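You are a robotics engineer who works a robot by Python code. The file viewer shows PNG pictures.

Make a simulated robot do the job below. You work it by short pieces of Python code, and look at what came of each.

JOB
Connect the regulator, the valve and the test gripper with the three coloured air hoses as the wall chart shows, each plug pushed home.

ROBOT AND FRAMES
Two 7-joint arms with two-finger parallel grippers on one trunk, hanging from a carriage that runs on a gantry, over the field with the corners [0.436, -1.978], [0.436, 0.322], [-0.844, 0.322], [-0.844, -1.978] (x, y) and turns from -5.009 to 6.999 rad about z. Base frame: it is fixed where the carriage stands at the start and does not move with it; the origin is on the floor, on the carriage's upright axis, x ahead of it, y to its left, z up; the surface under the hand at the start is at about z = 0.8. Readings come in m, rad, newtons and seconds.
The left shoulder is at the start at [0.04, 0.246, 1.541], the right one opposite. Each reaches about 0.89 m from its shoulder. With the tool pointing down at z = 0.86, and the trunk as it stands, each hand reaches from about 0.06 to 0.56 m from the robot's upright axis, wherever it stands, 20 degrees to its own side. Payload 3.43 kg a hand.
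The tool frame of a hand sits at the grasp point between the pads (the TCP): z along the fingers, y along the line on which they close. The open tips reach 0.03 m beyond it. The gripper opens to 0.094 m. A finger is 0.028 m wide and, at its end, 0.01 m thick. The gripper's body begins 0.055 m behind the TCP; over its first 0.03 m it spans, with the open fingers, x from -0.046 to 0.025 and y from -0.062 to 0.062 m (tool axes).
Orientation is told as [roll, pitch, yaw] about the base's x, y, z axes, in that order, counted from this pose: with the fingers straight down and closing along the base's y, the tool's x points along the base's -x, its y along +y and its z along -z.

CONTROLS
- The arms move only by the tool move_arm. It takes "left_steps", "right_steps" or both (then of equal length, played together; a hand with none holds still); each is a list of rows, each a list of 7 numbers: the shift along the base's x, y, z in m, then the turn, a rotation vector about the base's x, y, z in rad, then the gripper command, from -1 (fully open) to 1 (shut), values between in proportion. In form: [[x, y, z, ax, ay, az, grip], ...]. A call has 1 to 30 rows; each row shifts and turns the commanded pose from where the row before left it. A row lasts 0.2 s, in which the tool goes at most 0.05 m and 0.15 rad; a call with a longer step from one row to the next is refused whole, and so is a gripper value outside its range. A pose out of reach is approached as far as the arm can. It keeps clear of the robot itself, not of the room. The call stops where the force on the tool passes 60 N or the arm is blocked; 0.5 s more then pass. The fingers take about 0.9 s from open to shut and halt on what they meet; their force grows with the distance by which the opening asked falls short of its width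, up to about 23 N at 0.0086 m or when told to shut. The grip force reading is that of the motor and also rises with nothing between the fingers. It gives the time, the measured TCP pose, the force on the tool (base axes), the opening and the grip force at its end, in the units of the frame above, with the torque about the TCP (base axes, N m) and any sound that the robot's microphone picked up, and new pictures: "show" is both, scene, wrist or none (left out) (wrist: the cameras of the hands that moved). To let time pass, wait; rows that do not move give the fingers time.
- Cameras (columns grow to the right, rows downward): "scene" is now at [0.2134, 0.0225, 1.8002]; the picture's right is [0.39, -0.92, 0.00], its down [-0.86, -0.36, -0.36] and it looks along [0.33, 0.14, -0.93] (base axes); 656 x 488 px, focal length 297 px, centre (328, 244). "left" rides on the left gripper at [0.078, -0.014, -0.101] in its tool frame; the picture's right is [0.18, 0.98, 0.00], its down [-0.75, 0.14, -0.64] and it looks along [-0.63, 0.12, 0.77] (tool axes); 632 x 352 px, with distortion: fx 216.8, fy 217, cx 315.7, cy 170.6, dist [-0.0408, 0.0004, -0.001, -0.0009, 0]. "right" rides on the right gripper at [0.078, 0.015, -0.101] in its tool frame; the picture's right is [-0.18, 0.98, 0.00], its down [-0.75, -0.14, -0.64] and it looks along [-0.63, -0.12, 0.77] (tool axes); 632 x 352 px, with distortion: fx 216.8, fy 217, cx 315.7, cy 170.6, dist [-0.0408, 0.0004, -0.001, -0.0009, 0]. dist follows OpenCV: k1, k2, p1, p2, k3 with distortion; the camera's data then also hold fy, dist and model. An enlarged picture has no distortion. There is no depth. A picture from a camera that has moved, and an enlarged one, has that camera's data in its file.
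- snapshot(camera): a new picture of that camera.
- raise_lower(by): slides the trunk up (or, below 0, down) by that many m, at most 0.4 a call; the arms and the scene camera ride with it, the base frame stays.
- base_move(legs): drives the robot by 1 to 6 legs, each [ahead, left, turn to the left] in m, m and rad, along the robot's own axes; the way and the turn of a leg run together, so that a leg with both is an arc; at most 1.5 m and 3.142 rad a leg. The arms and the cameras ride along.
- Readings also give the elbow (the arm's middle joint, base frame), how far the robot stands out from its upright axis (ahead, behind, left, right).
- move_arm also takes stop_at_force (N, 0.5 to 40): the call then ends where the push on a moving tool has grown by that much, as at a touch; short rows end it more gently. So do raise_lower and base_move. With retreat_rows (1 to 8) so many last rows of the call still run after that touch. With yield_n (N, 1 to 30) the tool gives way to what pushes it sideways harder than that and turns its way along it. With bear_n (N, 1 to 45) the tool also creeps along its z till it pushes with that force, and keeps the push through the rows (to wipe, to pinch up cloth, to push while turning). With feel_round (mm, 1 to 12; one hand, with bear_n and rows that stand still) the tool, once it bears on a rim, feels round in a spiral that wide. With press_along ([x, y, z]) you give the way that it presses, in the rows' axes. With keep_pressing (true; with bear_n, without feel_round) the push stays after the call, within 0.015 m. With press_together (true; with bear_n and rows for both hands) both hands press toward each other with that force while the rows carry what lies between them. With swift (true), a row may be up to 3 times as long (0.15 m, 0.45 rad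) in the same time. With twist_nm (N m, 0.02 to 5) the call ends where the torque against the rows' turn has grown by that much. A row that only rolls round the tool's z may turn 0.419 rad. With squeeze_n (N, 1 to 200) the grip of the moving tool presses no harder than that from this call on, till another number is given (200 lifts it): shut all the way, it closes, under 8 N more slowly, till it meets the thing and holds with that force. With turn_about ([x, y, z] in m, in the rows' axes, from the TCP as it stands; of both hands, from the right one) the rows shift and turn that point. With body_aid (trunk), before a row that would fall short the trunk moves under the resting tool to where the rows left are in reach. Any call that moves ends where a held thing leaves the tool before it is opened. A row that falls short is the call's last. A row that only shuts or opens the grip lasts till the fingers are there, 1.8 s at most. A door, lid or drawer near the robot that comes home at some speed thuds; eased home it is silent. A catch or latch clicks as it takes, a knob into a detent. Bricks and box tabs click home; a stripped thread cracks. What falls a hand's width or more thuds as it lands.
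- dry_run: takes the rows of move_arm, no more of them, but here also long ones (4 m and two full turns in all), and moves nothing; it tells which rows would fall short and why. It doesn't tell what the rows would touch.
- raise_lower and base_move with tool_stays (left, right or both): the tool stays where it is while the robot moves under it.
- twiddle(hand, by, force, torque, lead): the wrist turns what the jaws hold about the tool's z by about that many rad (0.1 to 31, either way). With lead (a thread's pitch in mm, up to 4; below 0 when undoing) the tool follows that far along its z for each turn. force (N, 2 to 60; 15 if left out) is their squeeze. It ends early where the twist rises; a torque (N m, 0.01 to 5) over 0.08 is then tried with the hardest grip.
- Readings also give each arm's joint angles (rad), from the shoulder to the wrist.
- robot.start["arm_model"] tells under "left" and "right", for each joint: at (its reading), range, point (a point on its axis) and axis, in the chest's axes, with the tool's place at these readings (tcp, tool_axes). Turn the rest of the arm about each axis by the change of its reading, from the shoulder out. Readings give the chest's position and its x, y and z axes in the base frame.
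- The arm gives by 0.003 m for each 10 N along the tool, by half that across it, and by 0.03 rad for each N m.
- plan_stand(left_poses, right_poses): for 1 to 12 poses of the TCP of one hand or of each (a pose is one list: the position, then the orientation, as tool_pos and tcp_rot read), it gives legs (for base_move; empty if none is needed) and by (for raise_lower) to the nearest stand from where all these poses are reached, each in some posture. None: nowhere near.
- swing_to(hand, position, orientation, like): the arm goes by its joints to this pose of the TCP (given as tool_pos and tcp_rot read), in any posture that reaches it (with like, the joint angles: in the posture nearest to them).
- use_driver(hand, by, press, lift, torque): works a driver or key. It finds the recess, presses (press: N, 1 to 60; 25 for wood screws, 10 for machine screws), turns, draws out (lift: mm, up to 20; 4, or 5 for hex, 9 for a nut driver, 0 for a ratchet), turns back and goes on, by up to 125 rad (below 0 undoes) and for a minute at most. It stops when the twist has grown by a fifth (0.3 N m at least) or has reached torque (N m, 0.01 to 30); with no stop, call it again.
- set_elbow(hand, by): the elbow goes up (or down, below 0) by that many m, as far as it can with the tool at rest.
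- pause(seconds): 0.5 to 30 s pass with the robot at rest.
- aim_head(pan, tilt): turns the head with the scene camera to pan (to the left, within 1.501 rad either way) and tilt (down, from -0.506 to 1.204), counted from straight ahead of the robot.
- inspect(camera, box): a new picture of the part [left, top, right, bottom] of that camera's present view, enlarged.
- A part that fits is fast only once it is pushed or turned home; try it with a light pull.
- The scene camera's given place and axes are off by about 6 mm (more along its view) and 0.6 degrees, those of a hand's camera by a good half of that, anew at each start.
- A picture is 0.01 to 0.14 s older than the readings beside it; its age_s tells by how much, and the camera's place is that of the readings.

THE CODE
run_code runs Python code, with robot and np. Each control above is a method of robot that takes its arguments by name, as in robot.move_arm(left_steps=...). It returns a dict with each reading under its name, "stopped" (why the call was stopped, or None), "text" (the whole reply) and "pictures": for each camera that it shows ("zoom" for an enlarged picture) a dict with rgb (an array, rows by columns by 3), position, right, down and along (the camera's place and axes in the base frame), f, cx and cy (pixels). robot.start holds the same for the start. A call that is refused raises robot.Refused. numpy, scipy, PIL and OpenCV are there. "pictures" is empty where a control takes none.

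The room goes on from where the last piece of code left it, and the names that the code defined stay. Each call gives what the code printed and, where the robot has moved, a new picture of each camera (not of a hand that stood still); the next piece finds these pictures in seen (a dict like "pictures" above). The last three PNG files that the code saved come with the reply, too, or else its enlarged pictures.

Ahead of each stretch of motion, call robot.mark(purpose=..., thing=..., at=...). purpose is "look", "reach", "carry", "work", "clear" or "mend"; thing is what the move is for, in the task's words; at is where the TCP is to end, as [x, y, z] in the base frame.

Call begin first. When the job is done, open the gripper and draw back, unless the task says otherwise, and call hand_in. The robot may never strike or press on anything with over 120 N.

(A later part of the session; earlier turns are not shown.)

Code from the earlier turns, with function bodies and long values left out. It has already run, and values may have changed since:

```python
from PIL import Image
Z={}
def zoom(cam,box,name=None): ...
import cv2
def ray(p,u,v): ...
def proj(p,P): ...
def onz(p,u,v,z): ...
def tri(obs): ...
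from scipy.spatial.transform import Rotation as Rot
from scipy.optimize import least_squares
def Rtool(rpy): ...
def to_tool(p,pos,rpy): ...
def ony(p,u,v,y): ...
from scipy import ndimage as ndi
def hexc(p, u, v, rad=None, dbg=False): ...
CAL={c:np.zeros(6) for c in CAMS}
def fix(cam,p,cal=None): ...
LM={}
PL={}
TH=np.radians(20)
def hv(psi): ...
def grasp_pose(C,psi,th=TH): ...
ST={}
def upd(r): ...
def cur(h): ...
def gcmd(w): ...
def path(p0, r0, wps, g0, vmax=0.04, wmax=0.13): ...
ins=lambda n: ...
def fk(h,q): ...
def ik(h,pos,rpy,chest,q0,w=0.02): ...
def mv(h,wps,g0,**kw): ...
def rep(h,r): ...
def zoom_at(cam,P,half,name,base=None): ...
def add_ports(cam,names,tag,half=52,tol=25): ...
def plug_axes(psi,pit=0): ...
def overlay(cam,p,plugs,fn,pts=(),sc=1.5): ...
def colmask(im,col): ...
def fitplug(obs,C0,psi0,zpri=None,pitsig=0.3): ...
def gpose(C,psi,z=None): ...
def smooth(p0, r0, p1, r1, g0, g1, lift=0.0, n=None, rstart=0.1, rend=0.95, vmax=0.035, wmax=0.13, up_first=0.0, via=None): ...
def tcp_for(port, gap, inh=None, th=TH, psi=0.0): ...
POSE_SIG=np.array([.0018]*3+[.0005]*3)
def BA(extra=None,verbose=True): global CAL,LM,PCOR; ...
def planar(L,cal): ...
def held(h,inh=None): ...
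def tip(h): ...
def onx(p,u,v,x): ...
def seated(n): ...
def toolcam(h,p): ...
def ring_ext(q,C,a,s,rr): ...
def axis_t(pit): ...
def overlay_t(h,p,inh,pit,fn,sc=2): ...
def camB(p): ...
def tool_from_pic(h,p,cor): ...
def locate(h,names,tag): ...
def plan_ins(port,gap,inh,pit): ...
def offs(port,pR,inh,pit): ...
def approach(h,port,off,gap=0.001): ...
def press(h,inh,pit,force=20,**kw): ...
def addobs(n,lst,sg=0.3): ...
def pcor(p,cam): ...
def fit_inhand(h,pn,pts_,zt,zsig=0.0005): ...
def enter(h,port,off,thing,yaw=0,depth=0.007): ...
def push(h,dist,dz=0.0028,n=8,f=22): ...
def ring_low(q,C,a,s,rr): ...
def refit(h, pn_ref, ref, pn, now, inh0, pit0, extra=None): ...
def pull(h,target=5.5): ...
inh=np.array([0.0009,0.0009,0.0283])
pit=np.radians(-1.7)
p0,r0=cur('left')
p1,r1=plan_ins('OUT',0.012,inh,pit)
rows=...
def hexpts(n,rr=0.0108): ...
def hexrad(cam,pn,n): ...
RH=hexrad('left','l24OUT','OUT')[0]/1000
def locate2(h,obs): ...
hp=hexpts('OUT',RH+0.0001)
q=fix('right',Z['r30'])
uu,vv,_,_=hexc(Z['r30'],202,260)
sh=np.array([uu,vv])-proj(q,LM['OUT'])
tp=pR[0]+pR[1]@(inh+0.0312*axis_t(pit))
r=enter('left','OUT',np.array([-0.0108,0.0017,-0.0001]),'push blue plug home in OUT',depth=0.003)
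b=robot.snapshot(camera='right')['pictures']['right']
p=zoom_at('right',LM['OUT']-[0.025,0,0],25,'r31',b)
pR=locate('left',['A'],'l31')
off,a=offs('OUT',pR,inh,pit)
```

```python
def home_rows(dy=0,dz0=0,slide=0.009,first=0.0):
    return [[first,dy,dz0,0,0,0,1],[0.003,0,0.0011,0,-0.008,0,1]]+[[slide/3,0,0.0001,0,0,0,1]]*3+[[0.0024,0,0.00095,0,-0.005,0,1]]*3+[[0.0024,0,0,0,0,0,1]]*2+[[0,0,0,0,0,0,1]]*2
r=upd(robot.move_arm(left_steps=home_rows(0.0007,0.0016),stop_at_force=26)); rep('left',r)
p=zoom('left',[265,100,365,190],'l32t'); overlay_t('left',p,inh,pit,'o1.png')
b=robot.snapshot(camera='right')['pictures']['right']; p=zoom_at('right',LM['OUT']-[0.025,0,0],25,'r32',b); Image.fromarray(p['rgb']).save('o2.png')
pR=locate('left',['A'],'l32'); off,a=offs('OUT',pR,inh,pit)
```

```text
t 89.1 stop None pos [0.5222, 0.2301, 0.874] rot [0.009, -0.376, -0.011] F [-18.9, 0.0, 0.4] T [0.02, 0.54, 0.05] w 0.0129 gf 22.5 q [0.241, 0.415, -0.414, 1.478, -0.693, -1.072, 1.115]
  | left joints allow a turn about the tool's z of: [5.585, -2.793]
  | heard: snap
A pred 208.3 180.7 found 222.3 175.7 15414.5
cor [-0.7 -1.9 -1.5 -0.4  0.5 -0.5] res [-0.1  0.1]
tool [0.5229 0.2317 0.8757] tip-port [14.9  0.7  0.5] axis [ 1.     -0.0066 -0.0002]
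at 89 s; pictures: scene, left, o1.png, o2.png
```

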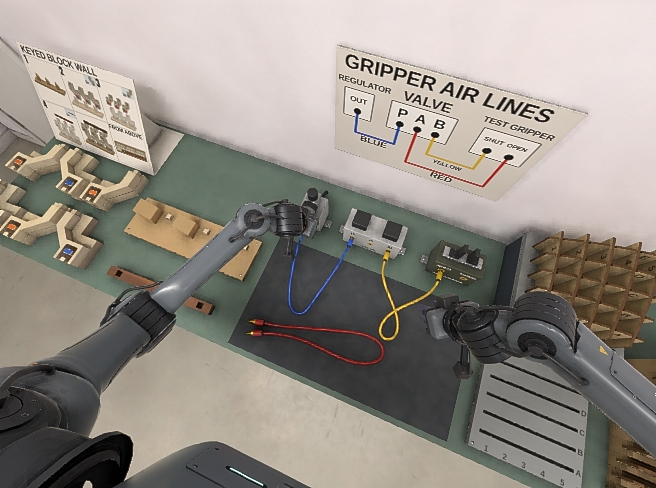

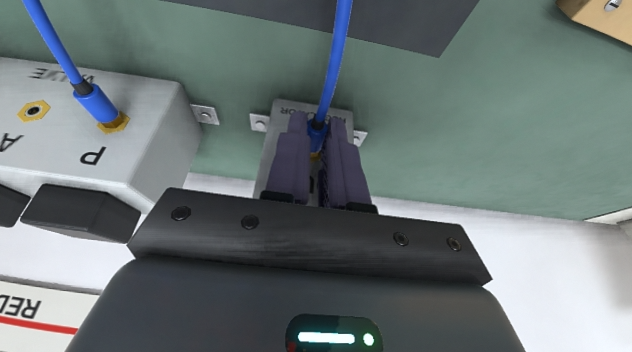

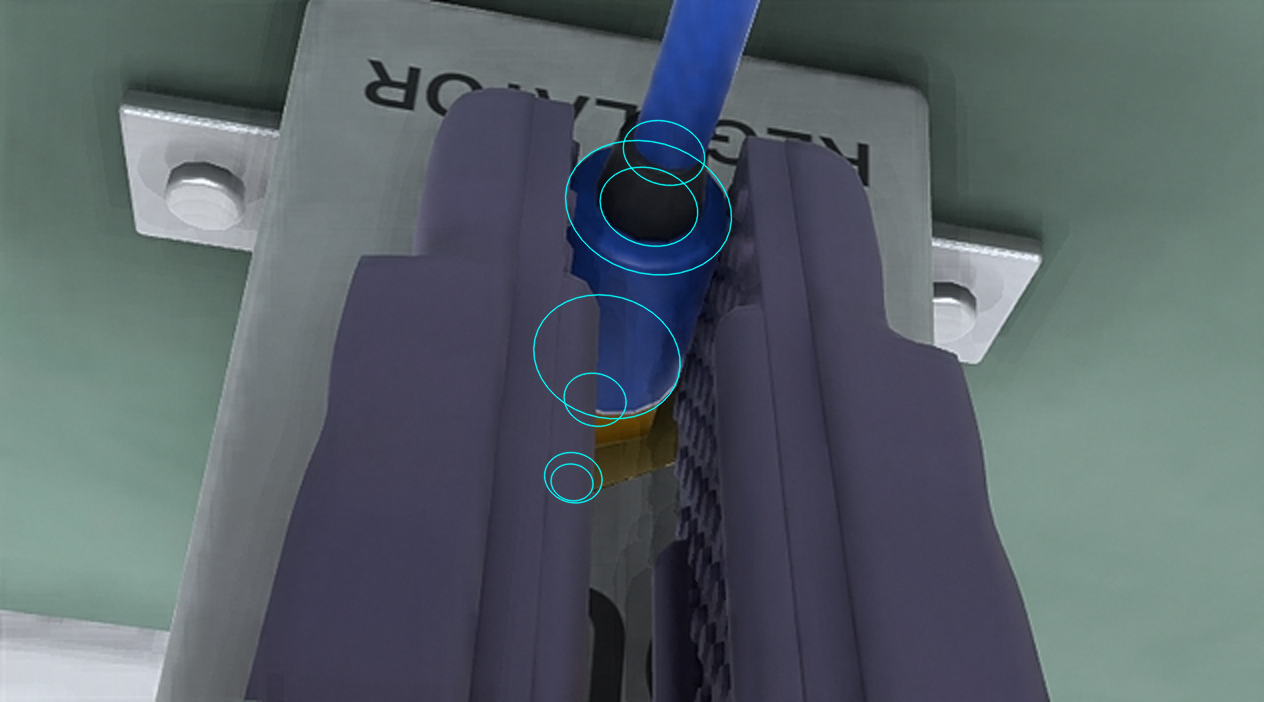

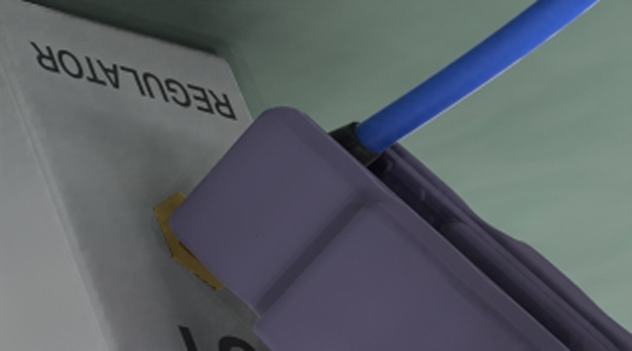

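```python
def pull(h,target=6.0,dp=0.025):
    F=np.array(ST[h+'_force']); dx=-(target-F[0])*0.00068; dz=0.36*dx+F[2]*0.0002
    r=upd(robot.move_arm(**{h+'_steps':[[float(dx/4),0,float(dz/4),0,dp/4,0,1]]*4+[[0,0,0,0,0,0,1]]*2})); rep(h,r); return r
robot.mark(purpose='work',thing='light pull on blue plug in OUT',at=[float(x) for x in cur('left')[0]-[0.001,0,0]])
pull('left')
p=zoom('left',[265,100,365,190],'l33t'); overlay_t('left',p,inh,pit,'o1.png')
zoom('scene',[232,305,292,350],'s33'); Image.fromarray(Z['s33']['rgb']).save('o2.png')
zoom('scene',[235,240,435,390],'s33b'); Image.fromarray(Z['s33b']['rgb']).save('o3.png')
```

```text
t 90.4 stop None pos [0.5219, 0.2301, 0.8738] rot [0.001, -0.385, -0.002] F [9.4, 0.4, -3.7] T [0.01, -0.06, 0.07] w 0.0129 gf 23.1 q [0.22, 0.424, -0.414, 1.499, -0.681, -1.065, 1.117]
  | left joints allow a turn about the tool's z of: [5.585, -2.793]
at 90 s; pictures: scene, right, o1.png, o2.png, o3.png
```

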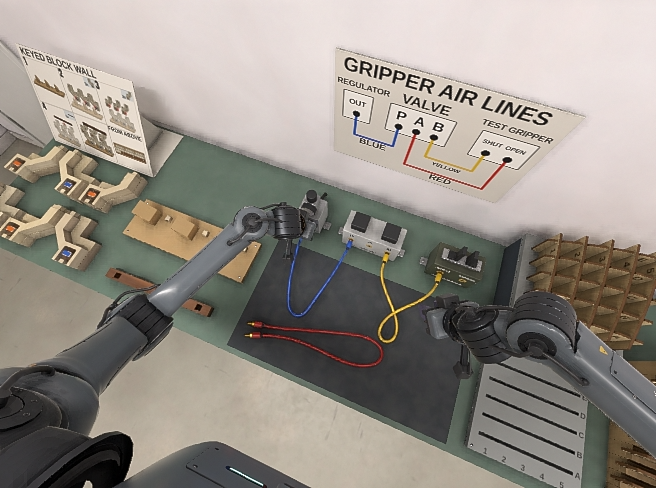

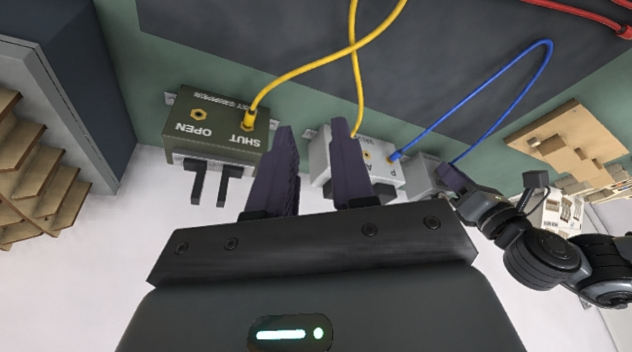

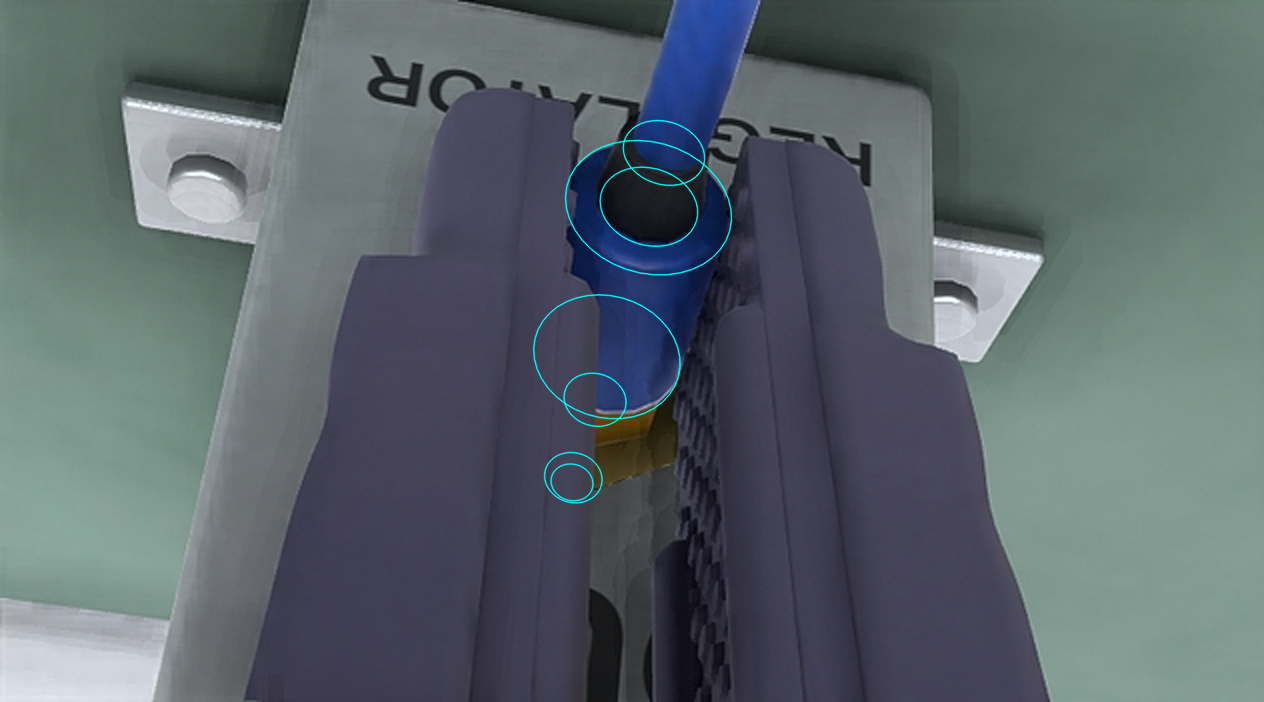

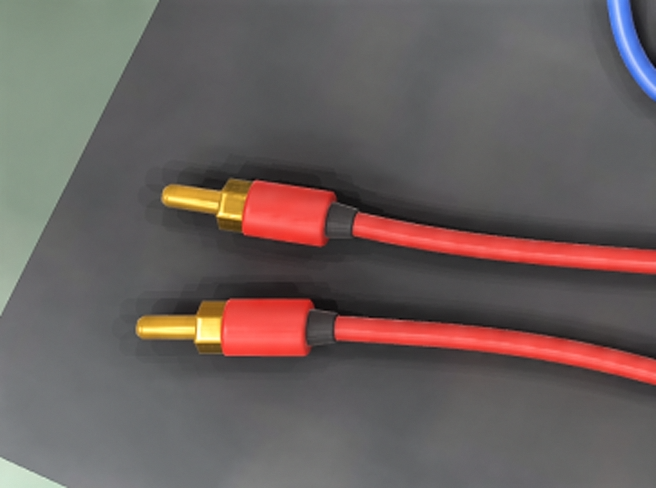

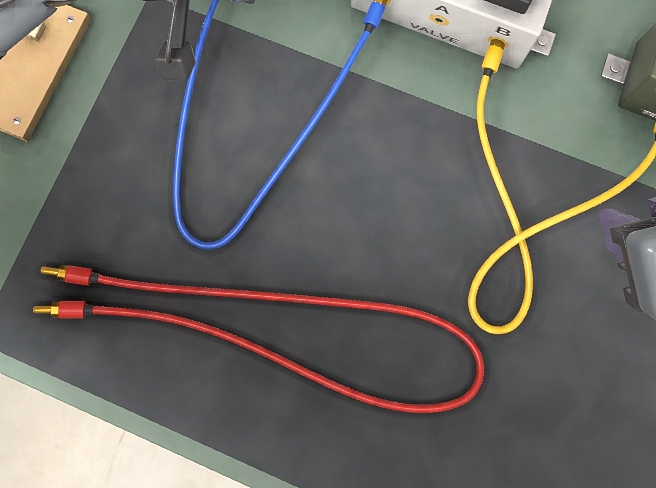

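```python
R1=fitplug([('scene','s33',0.034,162,196),('scene','s33',0.018,220,203),('scene','s33',0.011,246,207),('scene','s33',-0.011,329,218)],PL['R1'][0],1.8,zpri=(0.8062,0.0003),pitsig=0.01)
R2=fitplug([('scene','s33',0.034,136,327),('scene','s33',0.018,197,327),('scene','s33',0.011,224,328),('scene','s33',-0.011,309,328)],PL['R1'][0],1.8,zpri=(0.8062,0.0003),pitsig=0.01)
g1=gpose(R1[0],R1[1],0.8325); g2=gpose(R2[0],R2[1],0.8325)
L=lambda p:[float(x) for x in [*p[0],*p[1]]]
iO=plan_ins('OPEN',-0.028,inh,pit); iA=plan_ins('A',-0.028,inh,pit)
print('R1 right',robot.plan_stand(right_poses=[L(g1)])['text'])
print('R1 right+ports',robot.plan_stand(right_poses=[L(g1),L(iO),L(iA)])['text'])
print('R2 left',robot.plan_stand(left_poses=[L(g2)])['text'])
print('all',robot.plan_stand(left_poses=[L(g2),L(iA)],right_poses=[L(g1),L(iO)])['text'])
def ikb(h,pose,base,dz,q0):
    Rb=Rot.from_euler('z',base[2]); p=Rb.inv().apply(pose[0]-[base[0],base[1],0]); r=np.array(pose[1])-[0,0,base[2]]
    return ik(h,p,r,np.array([0,0,1.411+dz]),np.array(q0))
for base,dz in [((0,0,0),0),((0,0,0),0.08),((0,0.08,0),0),((0,0.12,0),0),((-0.04,0.1,0),0),((0,0.05,0.3),0),((0,0.0,0.4),0),((0,0.1,0.3),0)]:
    out=[]
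    for h,nm,ps,q0 in [('right','R1',g1,[0.9,0.2,-1.5,1.3,-0.9,-0.3,0.5]),('right','OPEN',iO,[1,0.6,-1.6,1.5,-0.8,-0.6,2.2]),('right','A',iA,[1,0.2,-1.6,1.3,-0.8,-0.8,2.2]),('left','R2',g2,[0,0.4,-0.7,1.7,0.2,-1.7,2.1]),('left','A',iA,[0.3,0.2,-0.7,1.4,-0.5,-1.2,1.1])]:
        q,e,mg=ikb(h,ps,base,dz,q0); out.append(f'{h[0]}{nm} e{e:.2f} m{mg:.2f}')
    print(base,dz,out)
q=fix('scene',Z['s33b'])
for nm,uv in [('red apex',(482,368)),('red low',(420,409)),('blue apex',(208,246)),('yel apex',(498,331)),('yel cross',(522,236)),('table edge',(0,373)),('table edge',(255,487))]: print(nm,onz(q,*uv,0.803))
```

```text
C [0.2272 0.2475 0.8062] psi 104.9 pit -0.0 res [-0.5 -0.2  0.1  0.1  0.2 -0.   0.2  0.  -0.  -0. ]
C [0.1994 0.2394 0.8062] psi 111.8 pit -0.0 res [-0.3 -0.   0.   0.1  0.1 -0.1  0.2  0.1 -0.  -0. ]
R1 right legs: []
by: -0.1
R1 right+ports legs: []
by: -0.1
R2 left legs: []
by: 0.0
all legs: []
by: -0.1
(0, 0, 0) 0 ['rR1 e0.00 m0.18', 'rOPEN e0.00 m0.73', 'rA e0.00 m0.43', 'lR2 e0.00 m0.30', 'lA e0.00 m0.59']
(0, 0, 0) 0.08 ['rR1 e0.00 m0.07', 'rOPEN e0.00 m0.87', 'rA e0.00 m0.32', 'lR2 e0.00 m0.56', 'lA e0.00 m0.52']
(0, 0.08, 0) 0 ['rR1 e0.00 m0.42', 'rOPEN e0.00 m0.66', 'rA e0.00 m0.61', 'lR2 e0.00 m0.21', 'lA e0.00 m0.41']
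(0, 0.12, 0) 0 ['rR1 e0.00 m0.52', 'rOPEN e0.00 m0.67', 'rA e0.00 m0.68', 'lR2 e0.00 m0.17', 'lA e0.00 m0.30']
(-0.04, 0.1, 0) 0 ['rR1 e0.00 m0.46', 'rOPEN e0.00 m0.69', 'rA e0.00 m0.59', 'lR2 e0.00 m0.18', 'lA e0.00 m0.28']
(0, 0.05, 0.3) 0 ['rR1 e0.00 m0.56', 'rOPEN e0.00 m0.73', 'rA e0.00 m0.76', 'lR2 e0.00 m0.22', 'lA e0.00 m0.13']
(0, 0.0, 0.4) 0 ['rR1 e0.00 m0.49', 'rOPEN e0.00 m0.73', 'rA e0.00 m0.71', 'lR2 e0.00 m0.26', 'lA e0.00 m0.13']
(0, 0.1, 0.3) 0 ['rR1 e0.00 m0.62', 'rOPEN e0.00 m0.80', 'rA e0.00 m0.79', 'lR2 e0.00 m0.19', 'lA e0.66 m0.00']
red apex [ 0.2877 -0.1003  0.803 ]
red low [ 0.238 -0.063  0.803]
blue apex [0.2925 0.1542 0.803 ]
yel apex [ 0.3209 -0.1036  0.803 ]
yel cross [ 0.4047 -0.0984  0.803 ]
table edge [0.131  0.2731 0.803 ]
table edge [0.1329 0.0404 0.803 ]
at 90 s; pictures: scene
```

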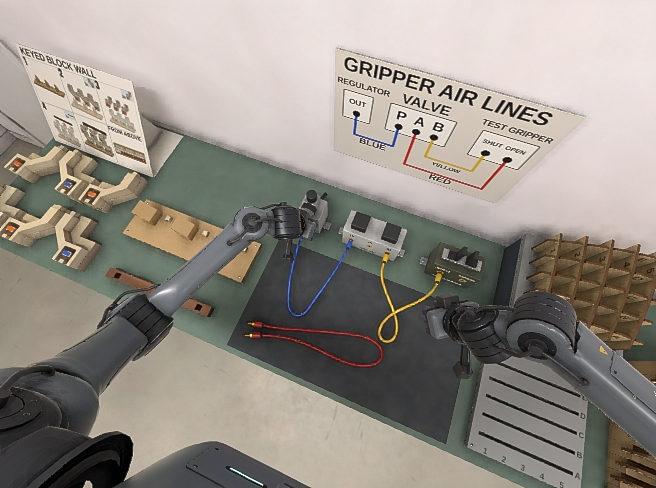

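```python
qs=fix('scene',robot.snapshot(camera='scene')['pictures']['scene']); qr=fix('right',robot.snapshot(camera='right')['pictures']['right'])
print('box bottom',onz(qr,137,143,0.8),onz(qr,94,0,0.8),onz(qs,490,322,0.8))
print('box top front-left',tri([(qr,36,45),(qs,500,325)]))
g=gcmd(0.026); g23=gcmd(0.024)
preR=g1[0]+[0,0,0.05]
p0,r0=cur('right'); rowsR=smooth(p0,r0,preR,g1[1],g,g23,via=[np.array([0.33,0.05,1.0]),preR+[0.01,-0.03,0.08]],vmax=0.045,wmax=0.14,rstart=0,rend=0.9)
waitL=np.array([0.33,0.45,0.99]); waitLr=[0,-TH,np.radians(55)]
p0,r0=cur('left'); rowsL=smooth(p0,r0,waitL,waitLr,g,g,via=[p0+[-0.03,0,0.09],p0+[-0.08,0.08,0.12]],vmax=0.04,rstart=0.25,rend=1)
print(len(rowsL),len(rowsR))
n=max(len(rowsL),len(rowsR)+3)
RL=rowsL+[[0,0,0,0,0,0,g]]*(n-len(rowsL)); RR=[[0,0,0,0,0,0,g]]*(n-len(rowsR))+rowsR
dn=path(preR,g1[1],[(g1[0],g1[1],g23)],g23)
print(robot.dry_run(left_steps=RL+[[0,0,0,0,0,0,g]]*len(dn),right_steps=RR+dn)['text'])
```

```text
box bottom [ 0.7238 -0.3566  0.8   ] [ 0.4695 -0.3524  0.8   ] [ 0.4818 -0.3567  0.8   ]
box top front-left (array([ 0.4498, -0.3365,  0.9074]), [2.8, 2.8])
12 15
every row is in reach
at 90 s; pictures: scene
```

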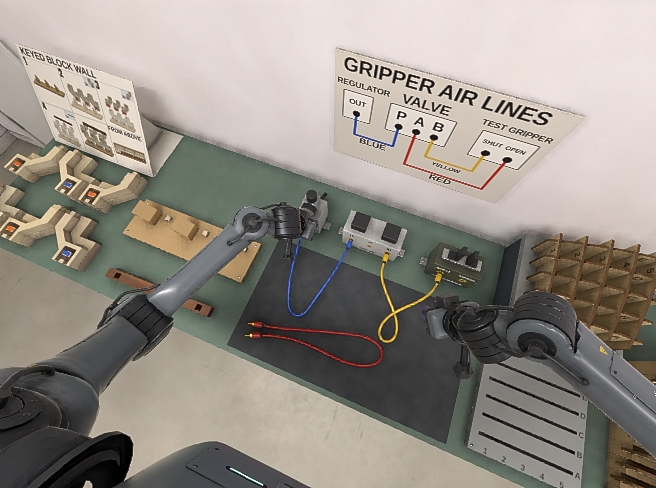

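```python
g22=gcmd(0.022)
robot.mark(purpose='clear',thing='blue plug in OUT',at=[float(x) for x in waitL])
r=upd(robot.move_arm(left_steps=[[0.004,0,0.0005,0,0,0,g],[0,0,0,0,0,0,g]])); rep('left',r)
p0,r0=cur('right'); rowsR=smooth(p0,r0,preR,g1[1],g,g22,via=[np.array([0.33,0.05,1.0]),preR+[0.01,-0.03,0.08]],vmax=0.045,wmax=0.14,rstart=0,rend=0.9)
p0,r0=cur('left'); rowsL=smooth(p0,r0,waitL,waitLr,g,g,via=[p0+[-0.03,0,0.09],p0+[-0.08,0.08,0.12]],vmax=0.04,rstart=0.25,rend=1)
n=max(len(rowsL),len(rowsR)+2)
RL=rowsL+[[0,0,0,0,0,0,g]]*(n-len(rowsL)); RR=[[0,0,0,0,0,0,g]]*(n-len(rowsR))+rowsR
robot.mark(purpose='reach',thing='red hose plug',at=[float(x) for x in preR])
r=upd(robot.move_arm(left_steps=RL,right_steps=RR)); rep('left',r); rep('right',r)
p=zoom('right',[260,60,380,145],'r34'); overlay('right',p,[R1,R2],'o1.png')
b=robot.snapshot(camera='scene')['pictures']['scene']; p=zoom_at('scene',LM['OUT'],25,'s34',b); overlay('scene',p,[seated('OUT')],'o3.png')
```

```text
t 91.3 stop None pos [0.5212, 0.231, 0.873] rot [-0.003, -0.376, 0.0] F [-0.8, 0.7, 1.3] T [-0.03, 0.01, -0.01] w 0.0257 gf 0.0 q [0.223, 0.419, -0.405, 1.491, -0.695, -1.065, 1.117]
  | left joints allow a turn about the tool's z of: [5.585, -2.793]
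t 95.2 stop None pos [0.3293, 0.4487, 0.9912] rot [0.006, -0.353, 0.959] F [-0.3, -0.4, -0.9] T [0.01, -0.04, 0.02] w 0.0257 gf 0.1 q [-0.093, -0.14, 0.78, 2.138, -1.059, -1.682, 1.206]
  | left joints allow a turn about the tool's z of: [4.363, -2.967]
  | right joints allow a turn about the tool's z of: [1.571, -4.363]
t 95.2 stop None pos [0.2319, 0.2358, 0.881] rot [0.002, -0.351, 1.829] F [-0.4, -0.6, 0.6] T [0.03, -0.03, -0.01] w 0.0226 gf 0.1 q [0.857, -0.25, -1.768, 1.232, -0.946, -0.483, 1.007]
  | left joints allow a turn about the tool's z of: [4.363, -2.967]
  | right joints allow a turn about the tool's z of: [1.571, -4.363]
at 95 s; pictures: scene, right, left, o1.png, o3.png
```

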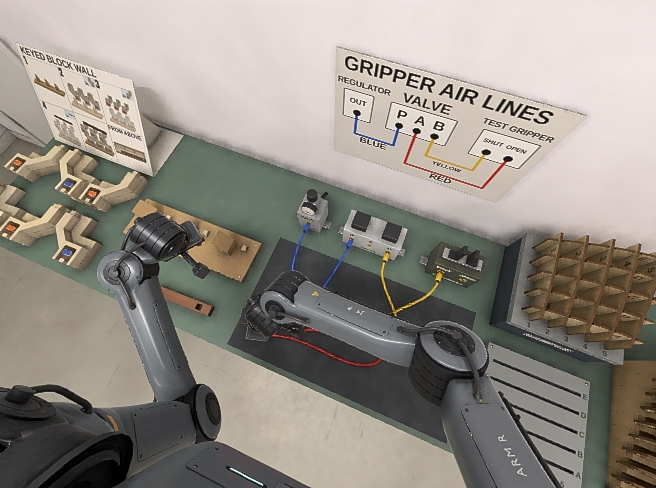

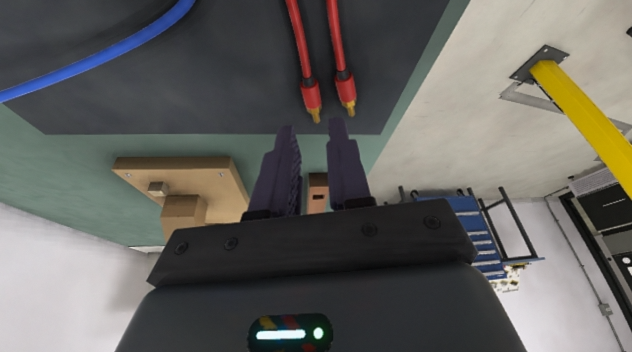

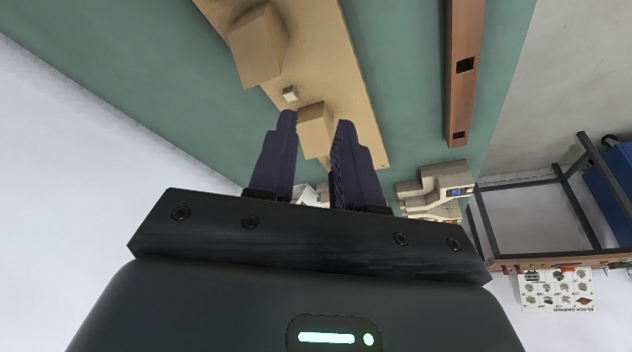

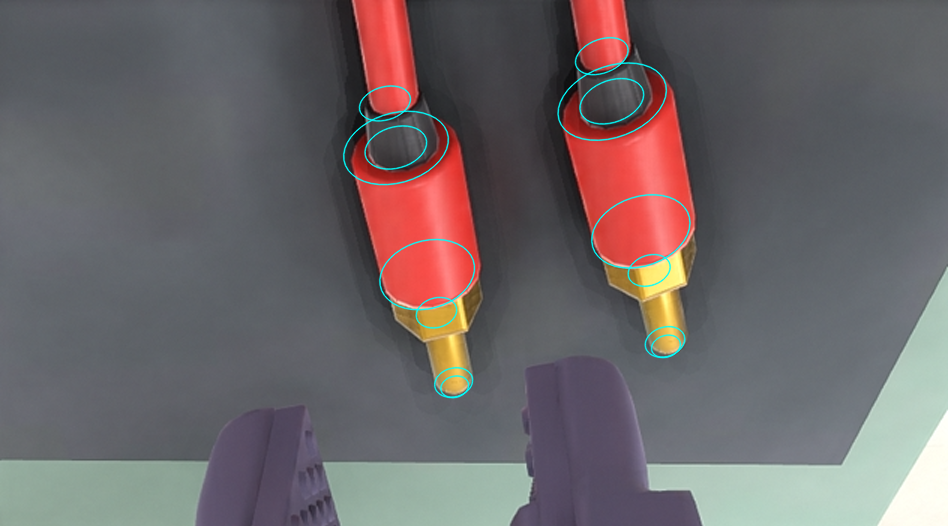

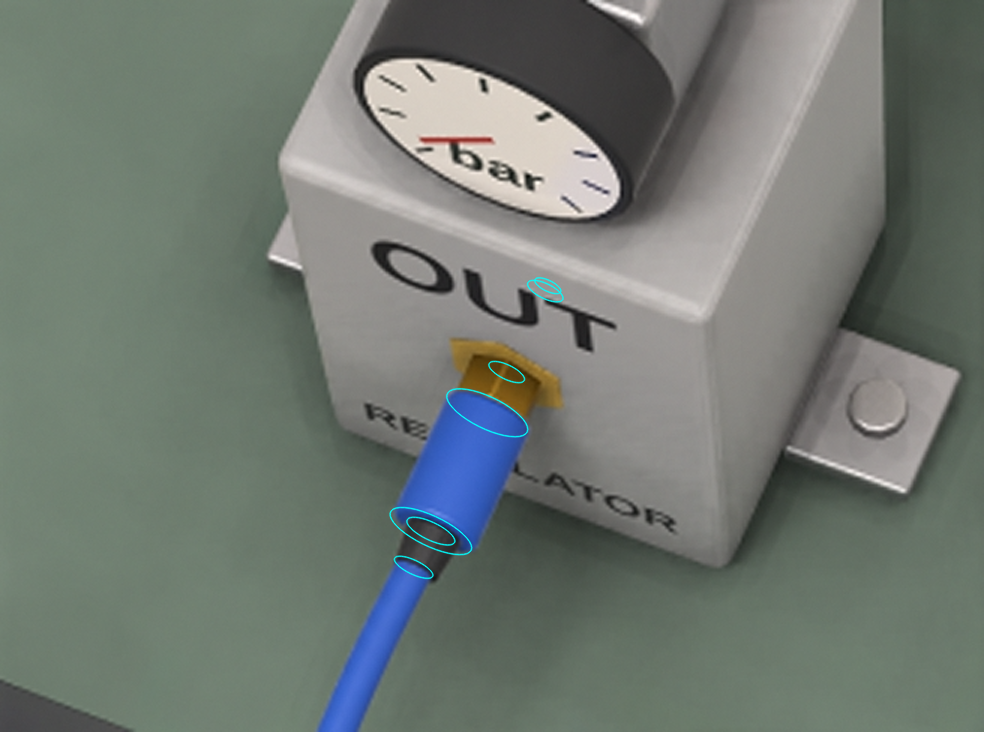

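```python
pr,Rr=tool_from_pic('right',Z['r34'],np.zeros(6)); print(pr,cur('right')[0])
gp,gr=gpose(R1[0]+[0.0004,0,0],R1[1]-0.015,0.8322)
robot.mark(purpose='reach',thing='red hose plug',at=[float(x) for x in gp])
p0=(2*pr+cur('right')[0])/3; r0=cur('right')[1]
rows=path(p0,r0,[(gp+[0,0,0.014],gr,g22,0.02),(gp,gr,g22,0.005)],g22)
r=upd(robot.move_arm(right_steps=rows)); rep('right',r)
p=zoom('right',[270,110,360,200],'r35_open')
pp,rp=cur('right'); print('in tool',Rtool(rp).T@(R1[0]-pp))
inhR=np.array([0.0003,0.0006,0.0282]); pitR=np.radians(-1.7)
overlay_t('right',Z['r35_open'],inhR,pitR,'o1.png')
```

```text
[0.2303 0.2368 0.883 ] [0.2319 0.2358 0.881 ]
t 96.6 stop None pos [0.2284, 0.238, 0.8337] rot [-0.004, -0.346, 1.818] F [0.7, -1.5, 0.6] T [-0.01, 0.01, 0.03] w 0.0226 gf 0.2 q [0.787, -0.286, -1.836, 1.072, -0.822, -0.452, 0.899]
  | right joints allow a turn about the tool's z of: [1.047, -4.189]
in tool [ 0.0004 -0.001   0.0291]
at 97 s; pictures: scene, right, o1.png
```

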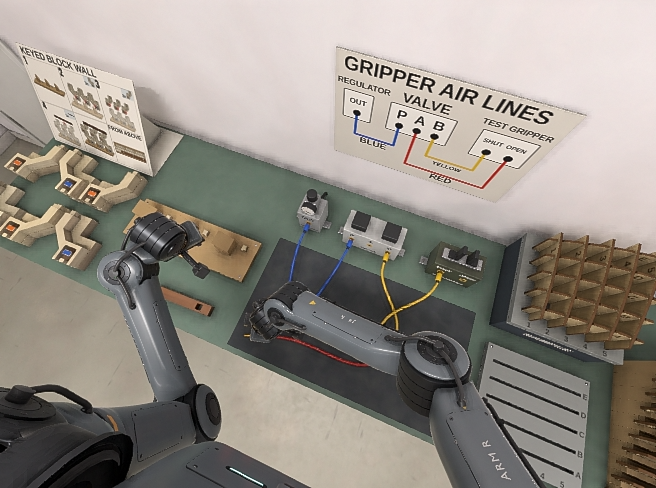

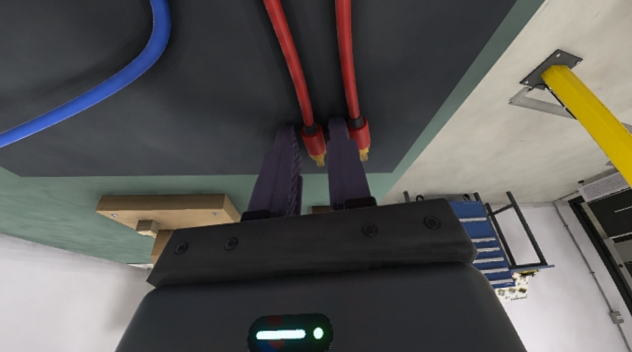

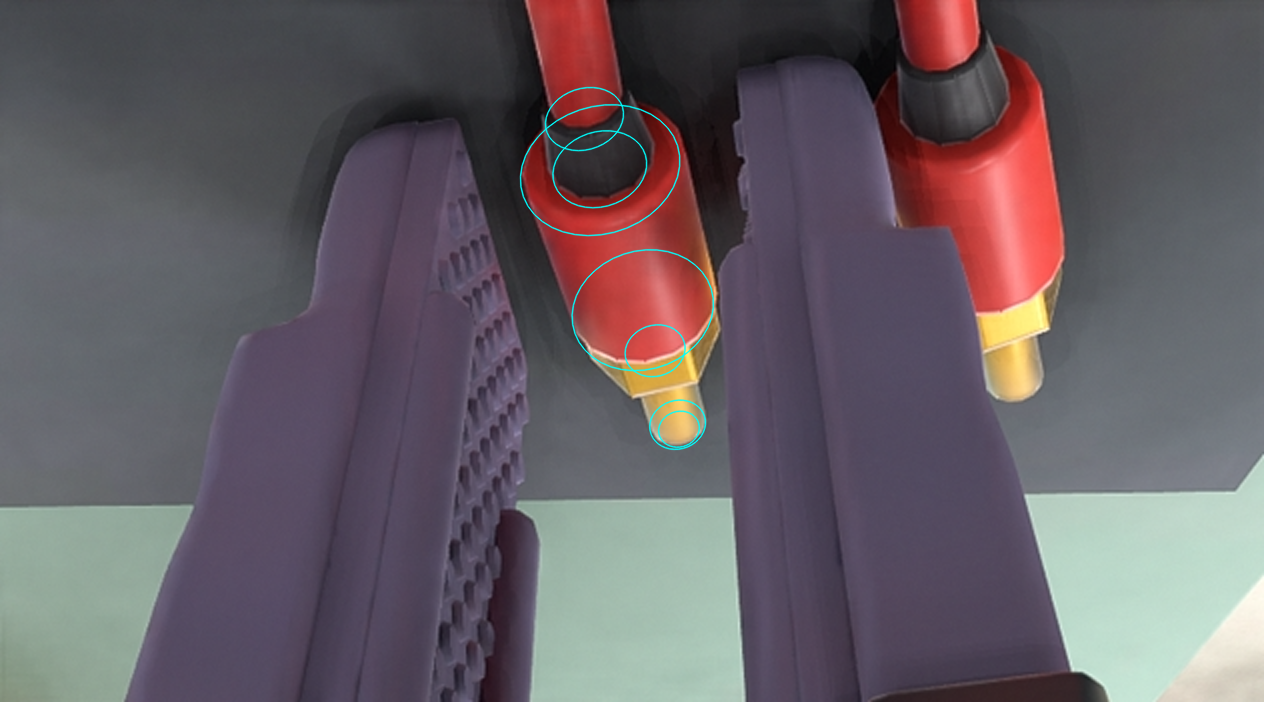

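```python
r=upd(robot.move_arm(right_steps=[[0,0,-0.0006,0,0,0,1]])); rep('right',r)
if r['right_grasp_force']<20: r=upd(robot.move_arm(right_steps=[[0,0,0,0,0,0,1]])); rep('right',r)
p=zoom('right',[270,110,360,200],'r35_shut'); overlay_t('right',p,inhR,pitR,'o1.png')
midR=np.array([0.455,0.11,0.94]); midRr=[0,-TH,np.radians(52)]
p0,r0=cur('right'); rowsR=smooth(p0,r0,midR,midRr,1,1,via=[p0+[0.005,-0.005,0.09],np.array([0.36,0.2,0.95])],vmax=0.04,rstart=0.15,rend=1)
preL=g2[0]+[0.01,0,0.075]
p0,r0=cur('left'); rowsL=smooth(p0,r0,preL,g2[1],g,g,via=[np.array([0.24,0.33,0.97])],vmax=0.04,rstart=0,rend=0.95)
n=len(rowsL)+6; n=max(n,len(rowsR))
RR=rowsR+[[0,0,0,0,0,0,1]]*(n-len(rowsR)); RL=[[0,0,0,0,0,0,g]]*(n-len(rowsL))+rowsL
dn=path(preL,g2[1],[(g2[0],g2[1],g)],g)
print(len(rowsR),len(rowsL),robot.dry_run(left_steps=RL+dn,right_steps=RR+[[0,0,0,0,0,0,1]]*len(dn))['text'])
```

```text
t 97.4 stop None pos [0.2296, 0.2393, 0.8324] rot [-0.002, -0.346, 1.818] F [-1.0, -1.0, 3.3] T [0.0, 0.04, 0.01] w 0.0127 gf 23.0 q [0.787, -0.284, -1.836, 1.073, -0.824, -0.452, 0.901]
  | right joints allow a turn about the tool's z of: [1.047, -4.189]
11 9 every row is in reach
at 97 s; pictures: scene, right, o1.png
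```

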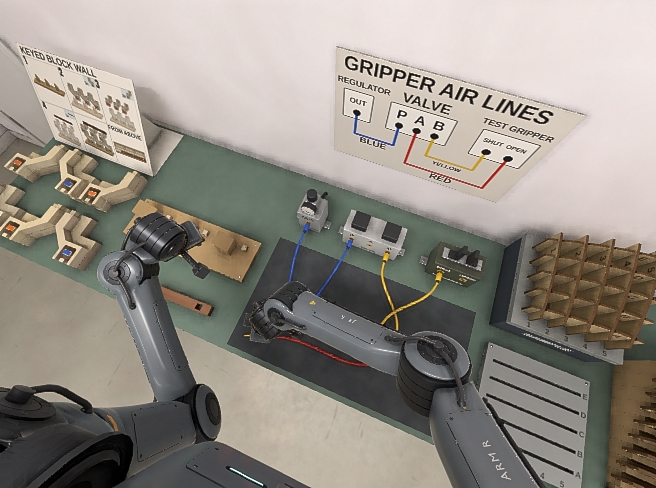

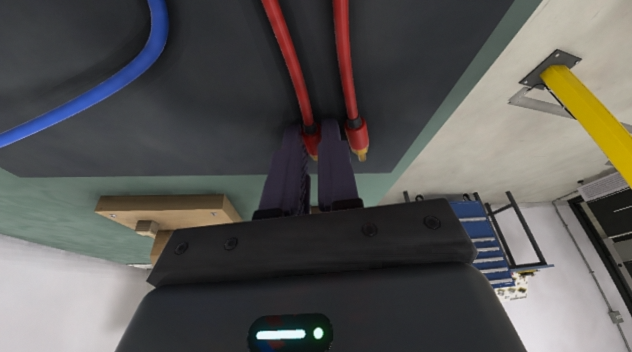

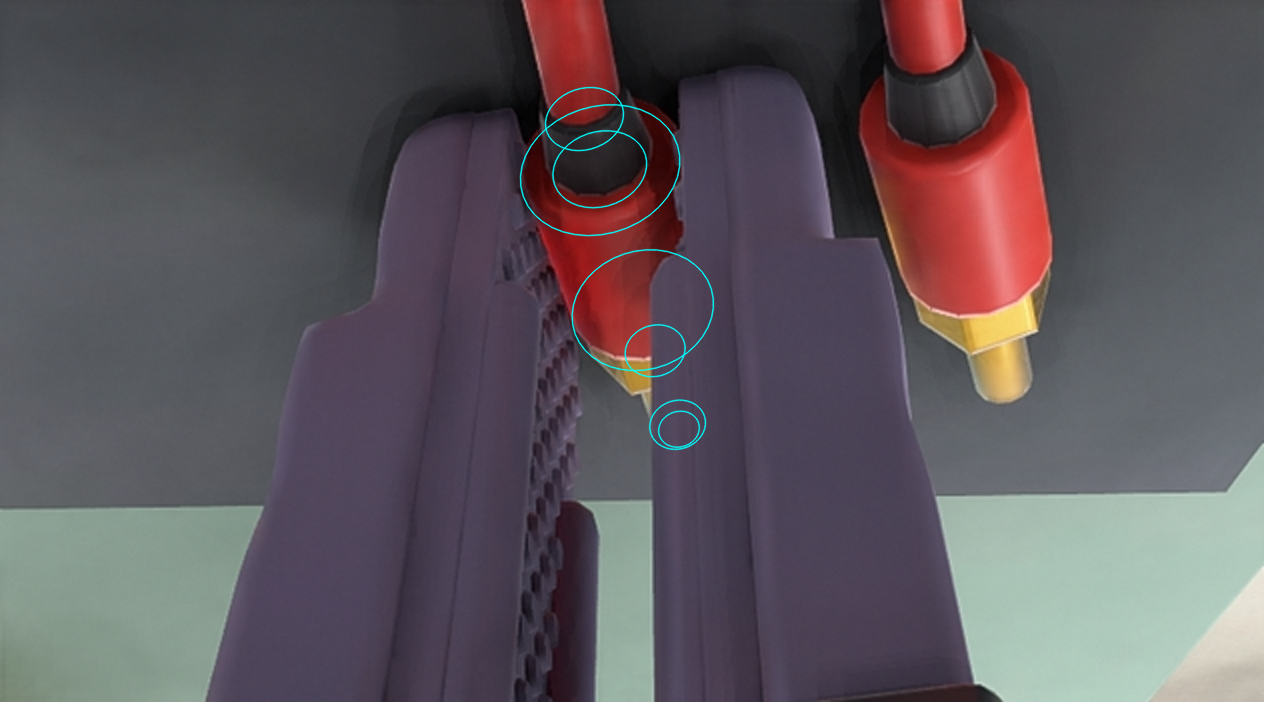

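```python
inhR=np.array([0.0008,0.0006,0.0285])
robot.mark(purpose='carry',thing='red hose plug toward OPEN; other hand to its twin',at=[float(x) for x in midR])
r=upd(robot.move_arm(left_steps=RL,right_steps=RR)); rep('left',r); rep('right',r)
p=zoom('left',[215,10,395,140],'l36'); overlay('left',p,[R2],'o1.png')
zoom('scene',[215,240,455,420],'s36'); Image.fromarray(Z['s36']['rgb']).save('o2.png')
```

```text
t 100.9 stop None pos [0.2104, 0.2335, 0.907] rot [-0.007, -0.35, 1.956] F [-0.4, 0.6, -0.1] T [0.03, 0.01, -0.01] w 0.0257 gf 0.1 q [-0.483, 0.155, -0.155, 2.138, -0.74, -1.915, 2.892]
  | left joints allow a turn about the tool's z of: [2.094, -0.175]
  | right joints allow a turn about the tool's z of: [2.618, -5.411]
t 100.9 stop None pos [0.4552, 0.1126, 0.9386] rot [-0.007, -0.349, 0.91] F [-0.5, 0.5, 0.8] T [0.01, -0.02, 0.04] w 0.0127 gf 22.6 q [0.953, 0.077, -1.429, 1.319, -1.047, -0.665, 1.569]
  | left joints allow a turn about the tool's z of: [2.094, -0.175]
  | right joints allow a turn about the tool's z of: [2.618, -5.411]
at 101 s; pictures: scene, right, left, o1.png, o2.png
```

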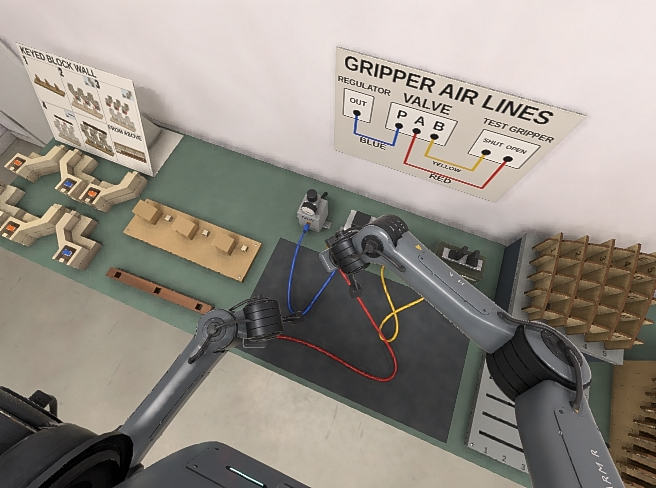

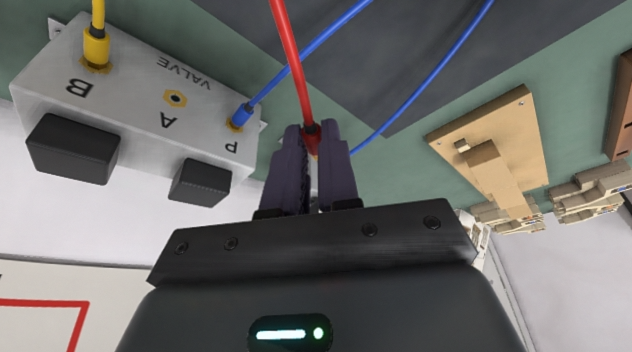

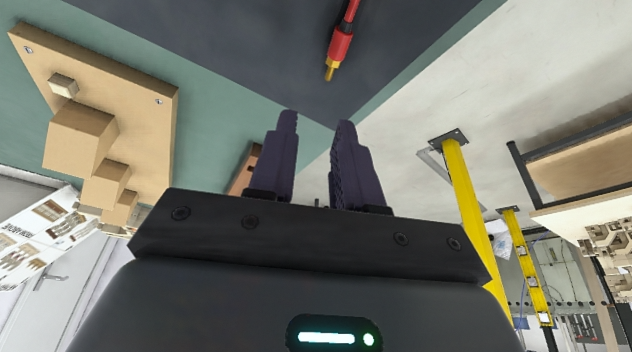

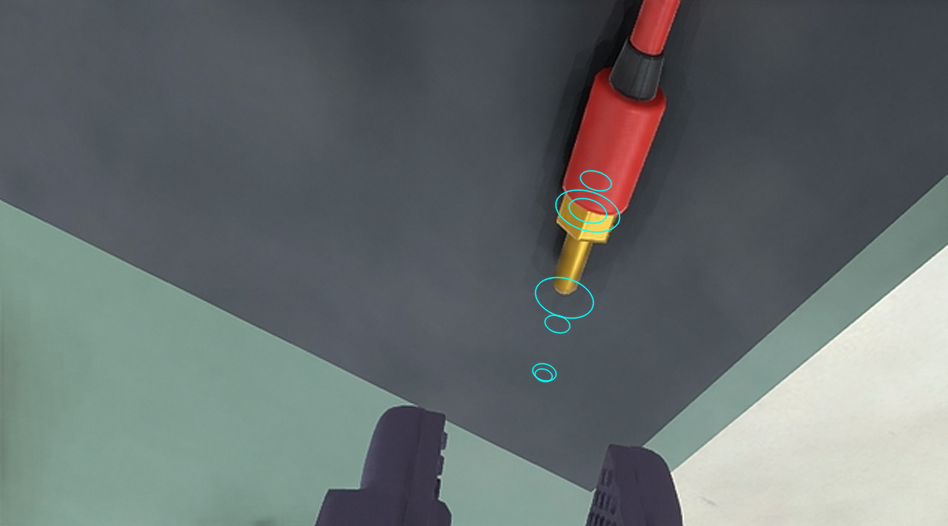

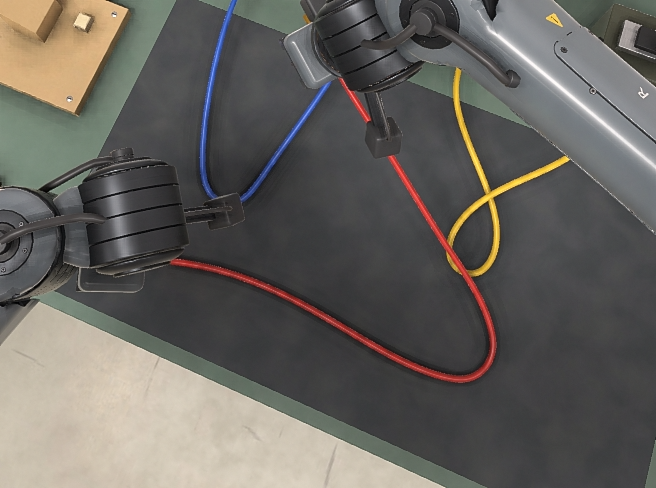

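```python
R2=fitplug([('left','l36',-0.011,630/1.5,87/1.5),('left','l36',0.0105,593/1.5,194/1.5),('left','l36',0.0315,566/1.5,284/1.5)],R2[0],R2[1],zpri=(0.8063,0.0002),pitsig=0.01)
overlay('left',Z['l36'],[R2],'o0.png')
pl,Rl=tool_from_pic('left',Z['l36'],np.zeros(6)); print(pl,cur('left')[0])
gp,gr=gpose(R2[0],R2[1],0.8325)
p0=(2*pl+cur('left')[0])/3; r0=cur('left')[1]
rows=path(p0,r0,[(gp+[0,0,0.035],gr,g,0.025),(gp+[0,0,0.012],gr,g,0.015),(gp,gr,g,0.006)],g)
t=robot.dry_run(left_steps=rows)['text']; print(t)
if 'every row' in t:
    robot.mark(purpose='reach',thing='second red plug',at=[float(x) for x in gp])
    r=upd(robot.move_arm(left_steps=rows)); rep('left',r)
    p=zoom('left',[265,100,365,190],'l37_open')
    pp,rp=cur('left'); print('in tool',Rtool(rp).T@(R2[0]-pp))
    inhL=np.array([0.0009,0.0009,0.0283]); pitL=np.radians(-1.7)
    overlay_t('left',Z['l37_open'],inhL,pitL,'o1.png')
```

```text
C [0.2076 0.2159 0.8063] psi 109.0 pit 0.2 res [-0.4 -0.5  0.7  1.6 -0.4 -1.2  0.   0.3]
[0.2121 0.2333 0.9076] [0.2104 0.2335 0.907 ]
every row is in reach
t 102.7 stop None pos [0.2137, 0.2044, 0.8326] rot [0.003, -0.351, 1.9] F [-0.2, 0.4, 3.0] T [-0.01, -0.02, -0.02] w 0.0256 gf 0.0 q [-0.33, 0.377, -0.51, 1.901, -0.414, -1.723, 2.909]
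  | left joints allow a turn about the tool's z of: [2.793, -1.047]
in tool [-0.0031  0.0019  0.0291]
at 103 s; pictures: scene, left, o0.png, o1.png
```

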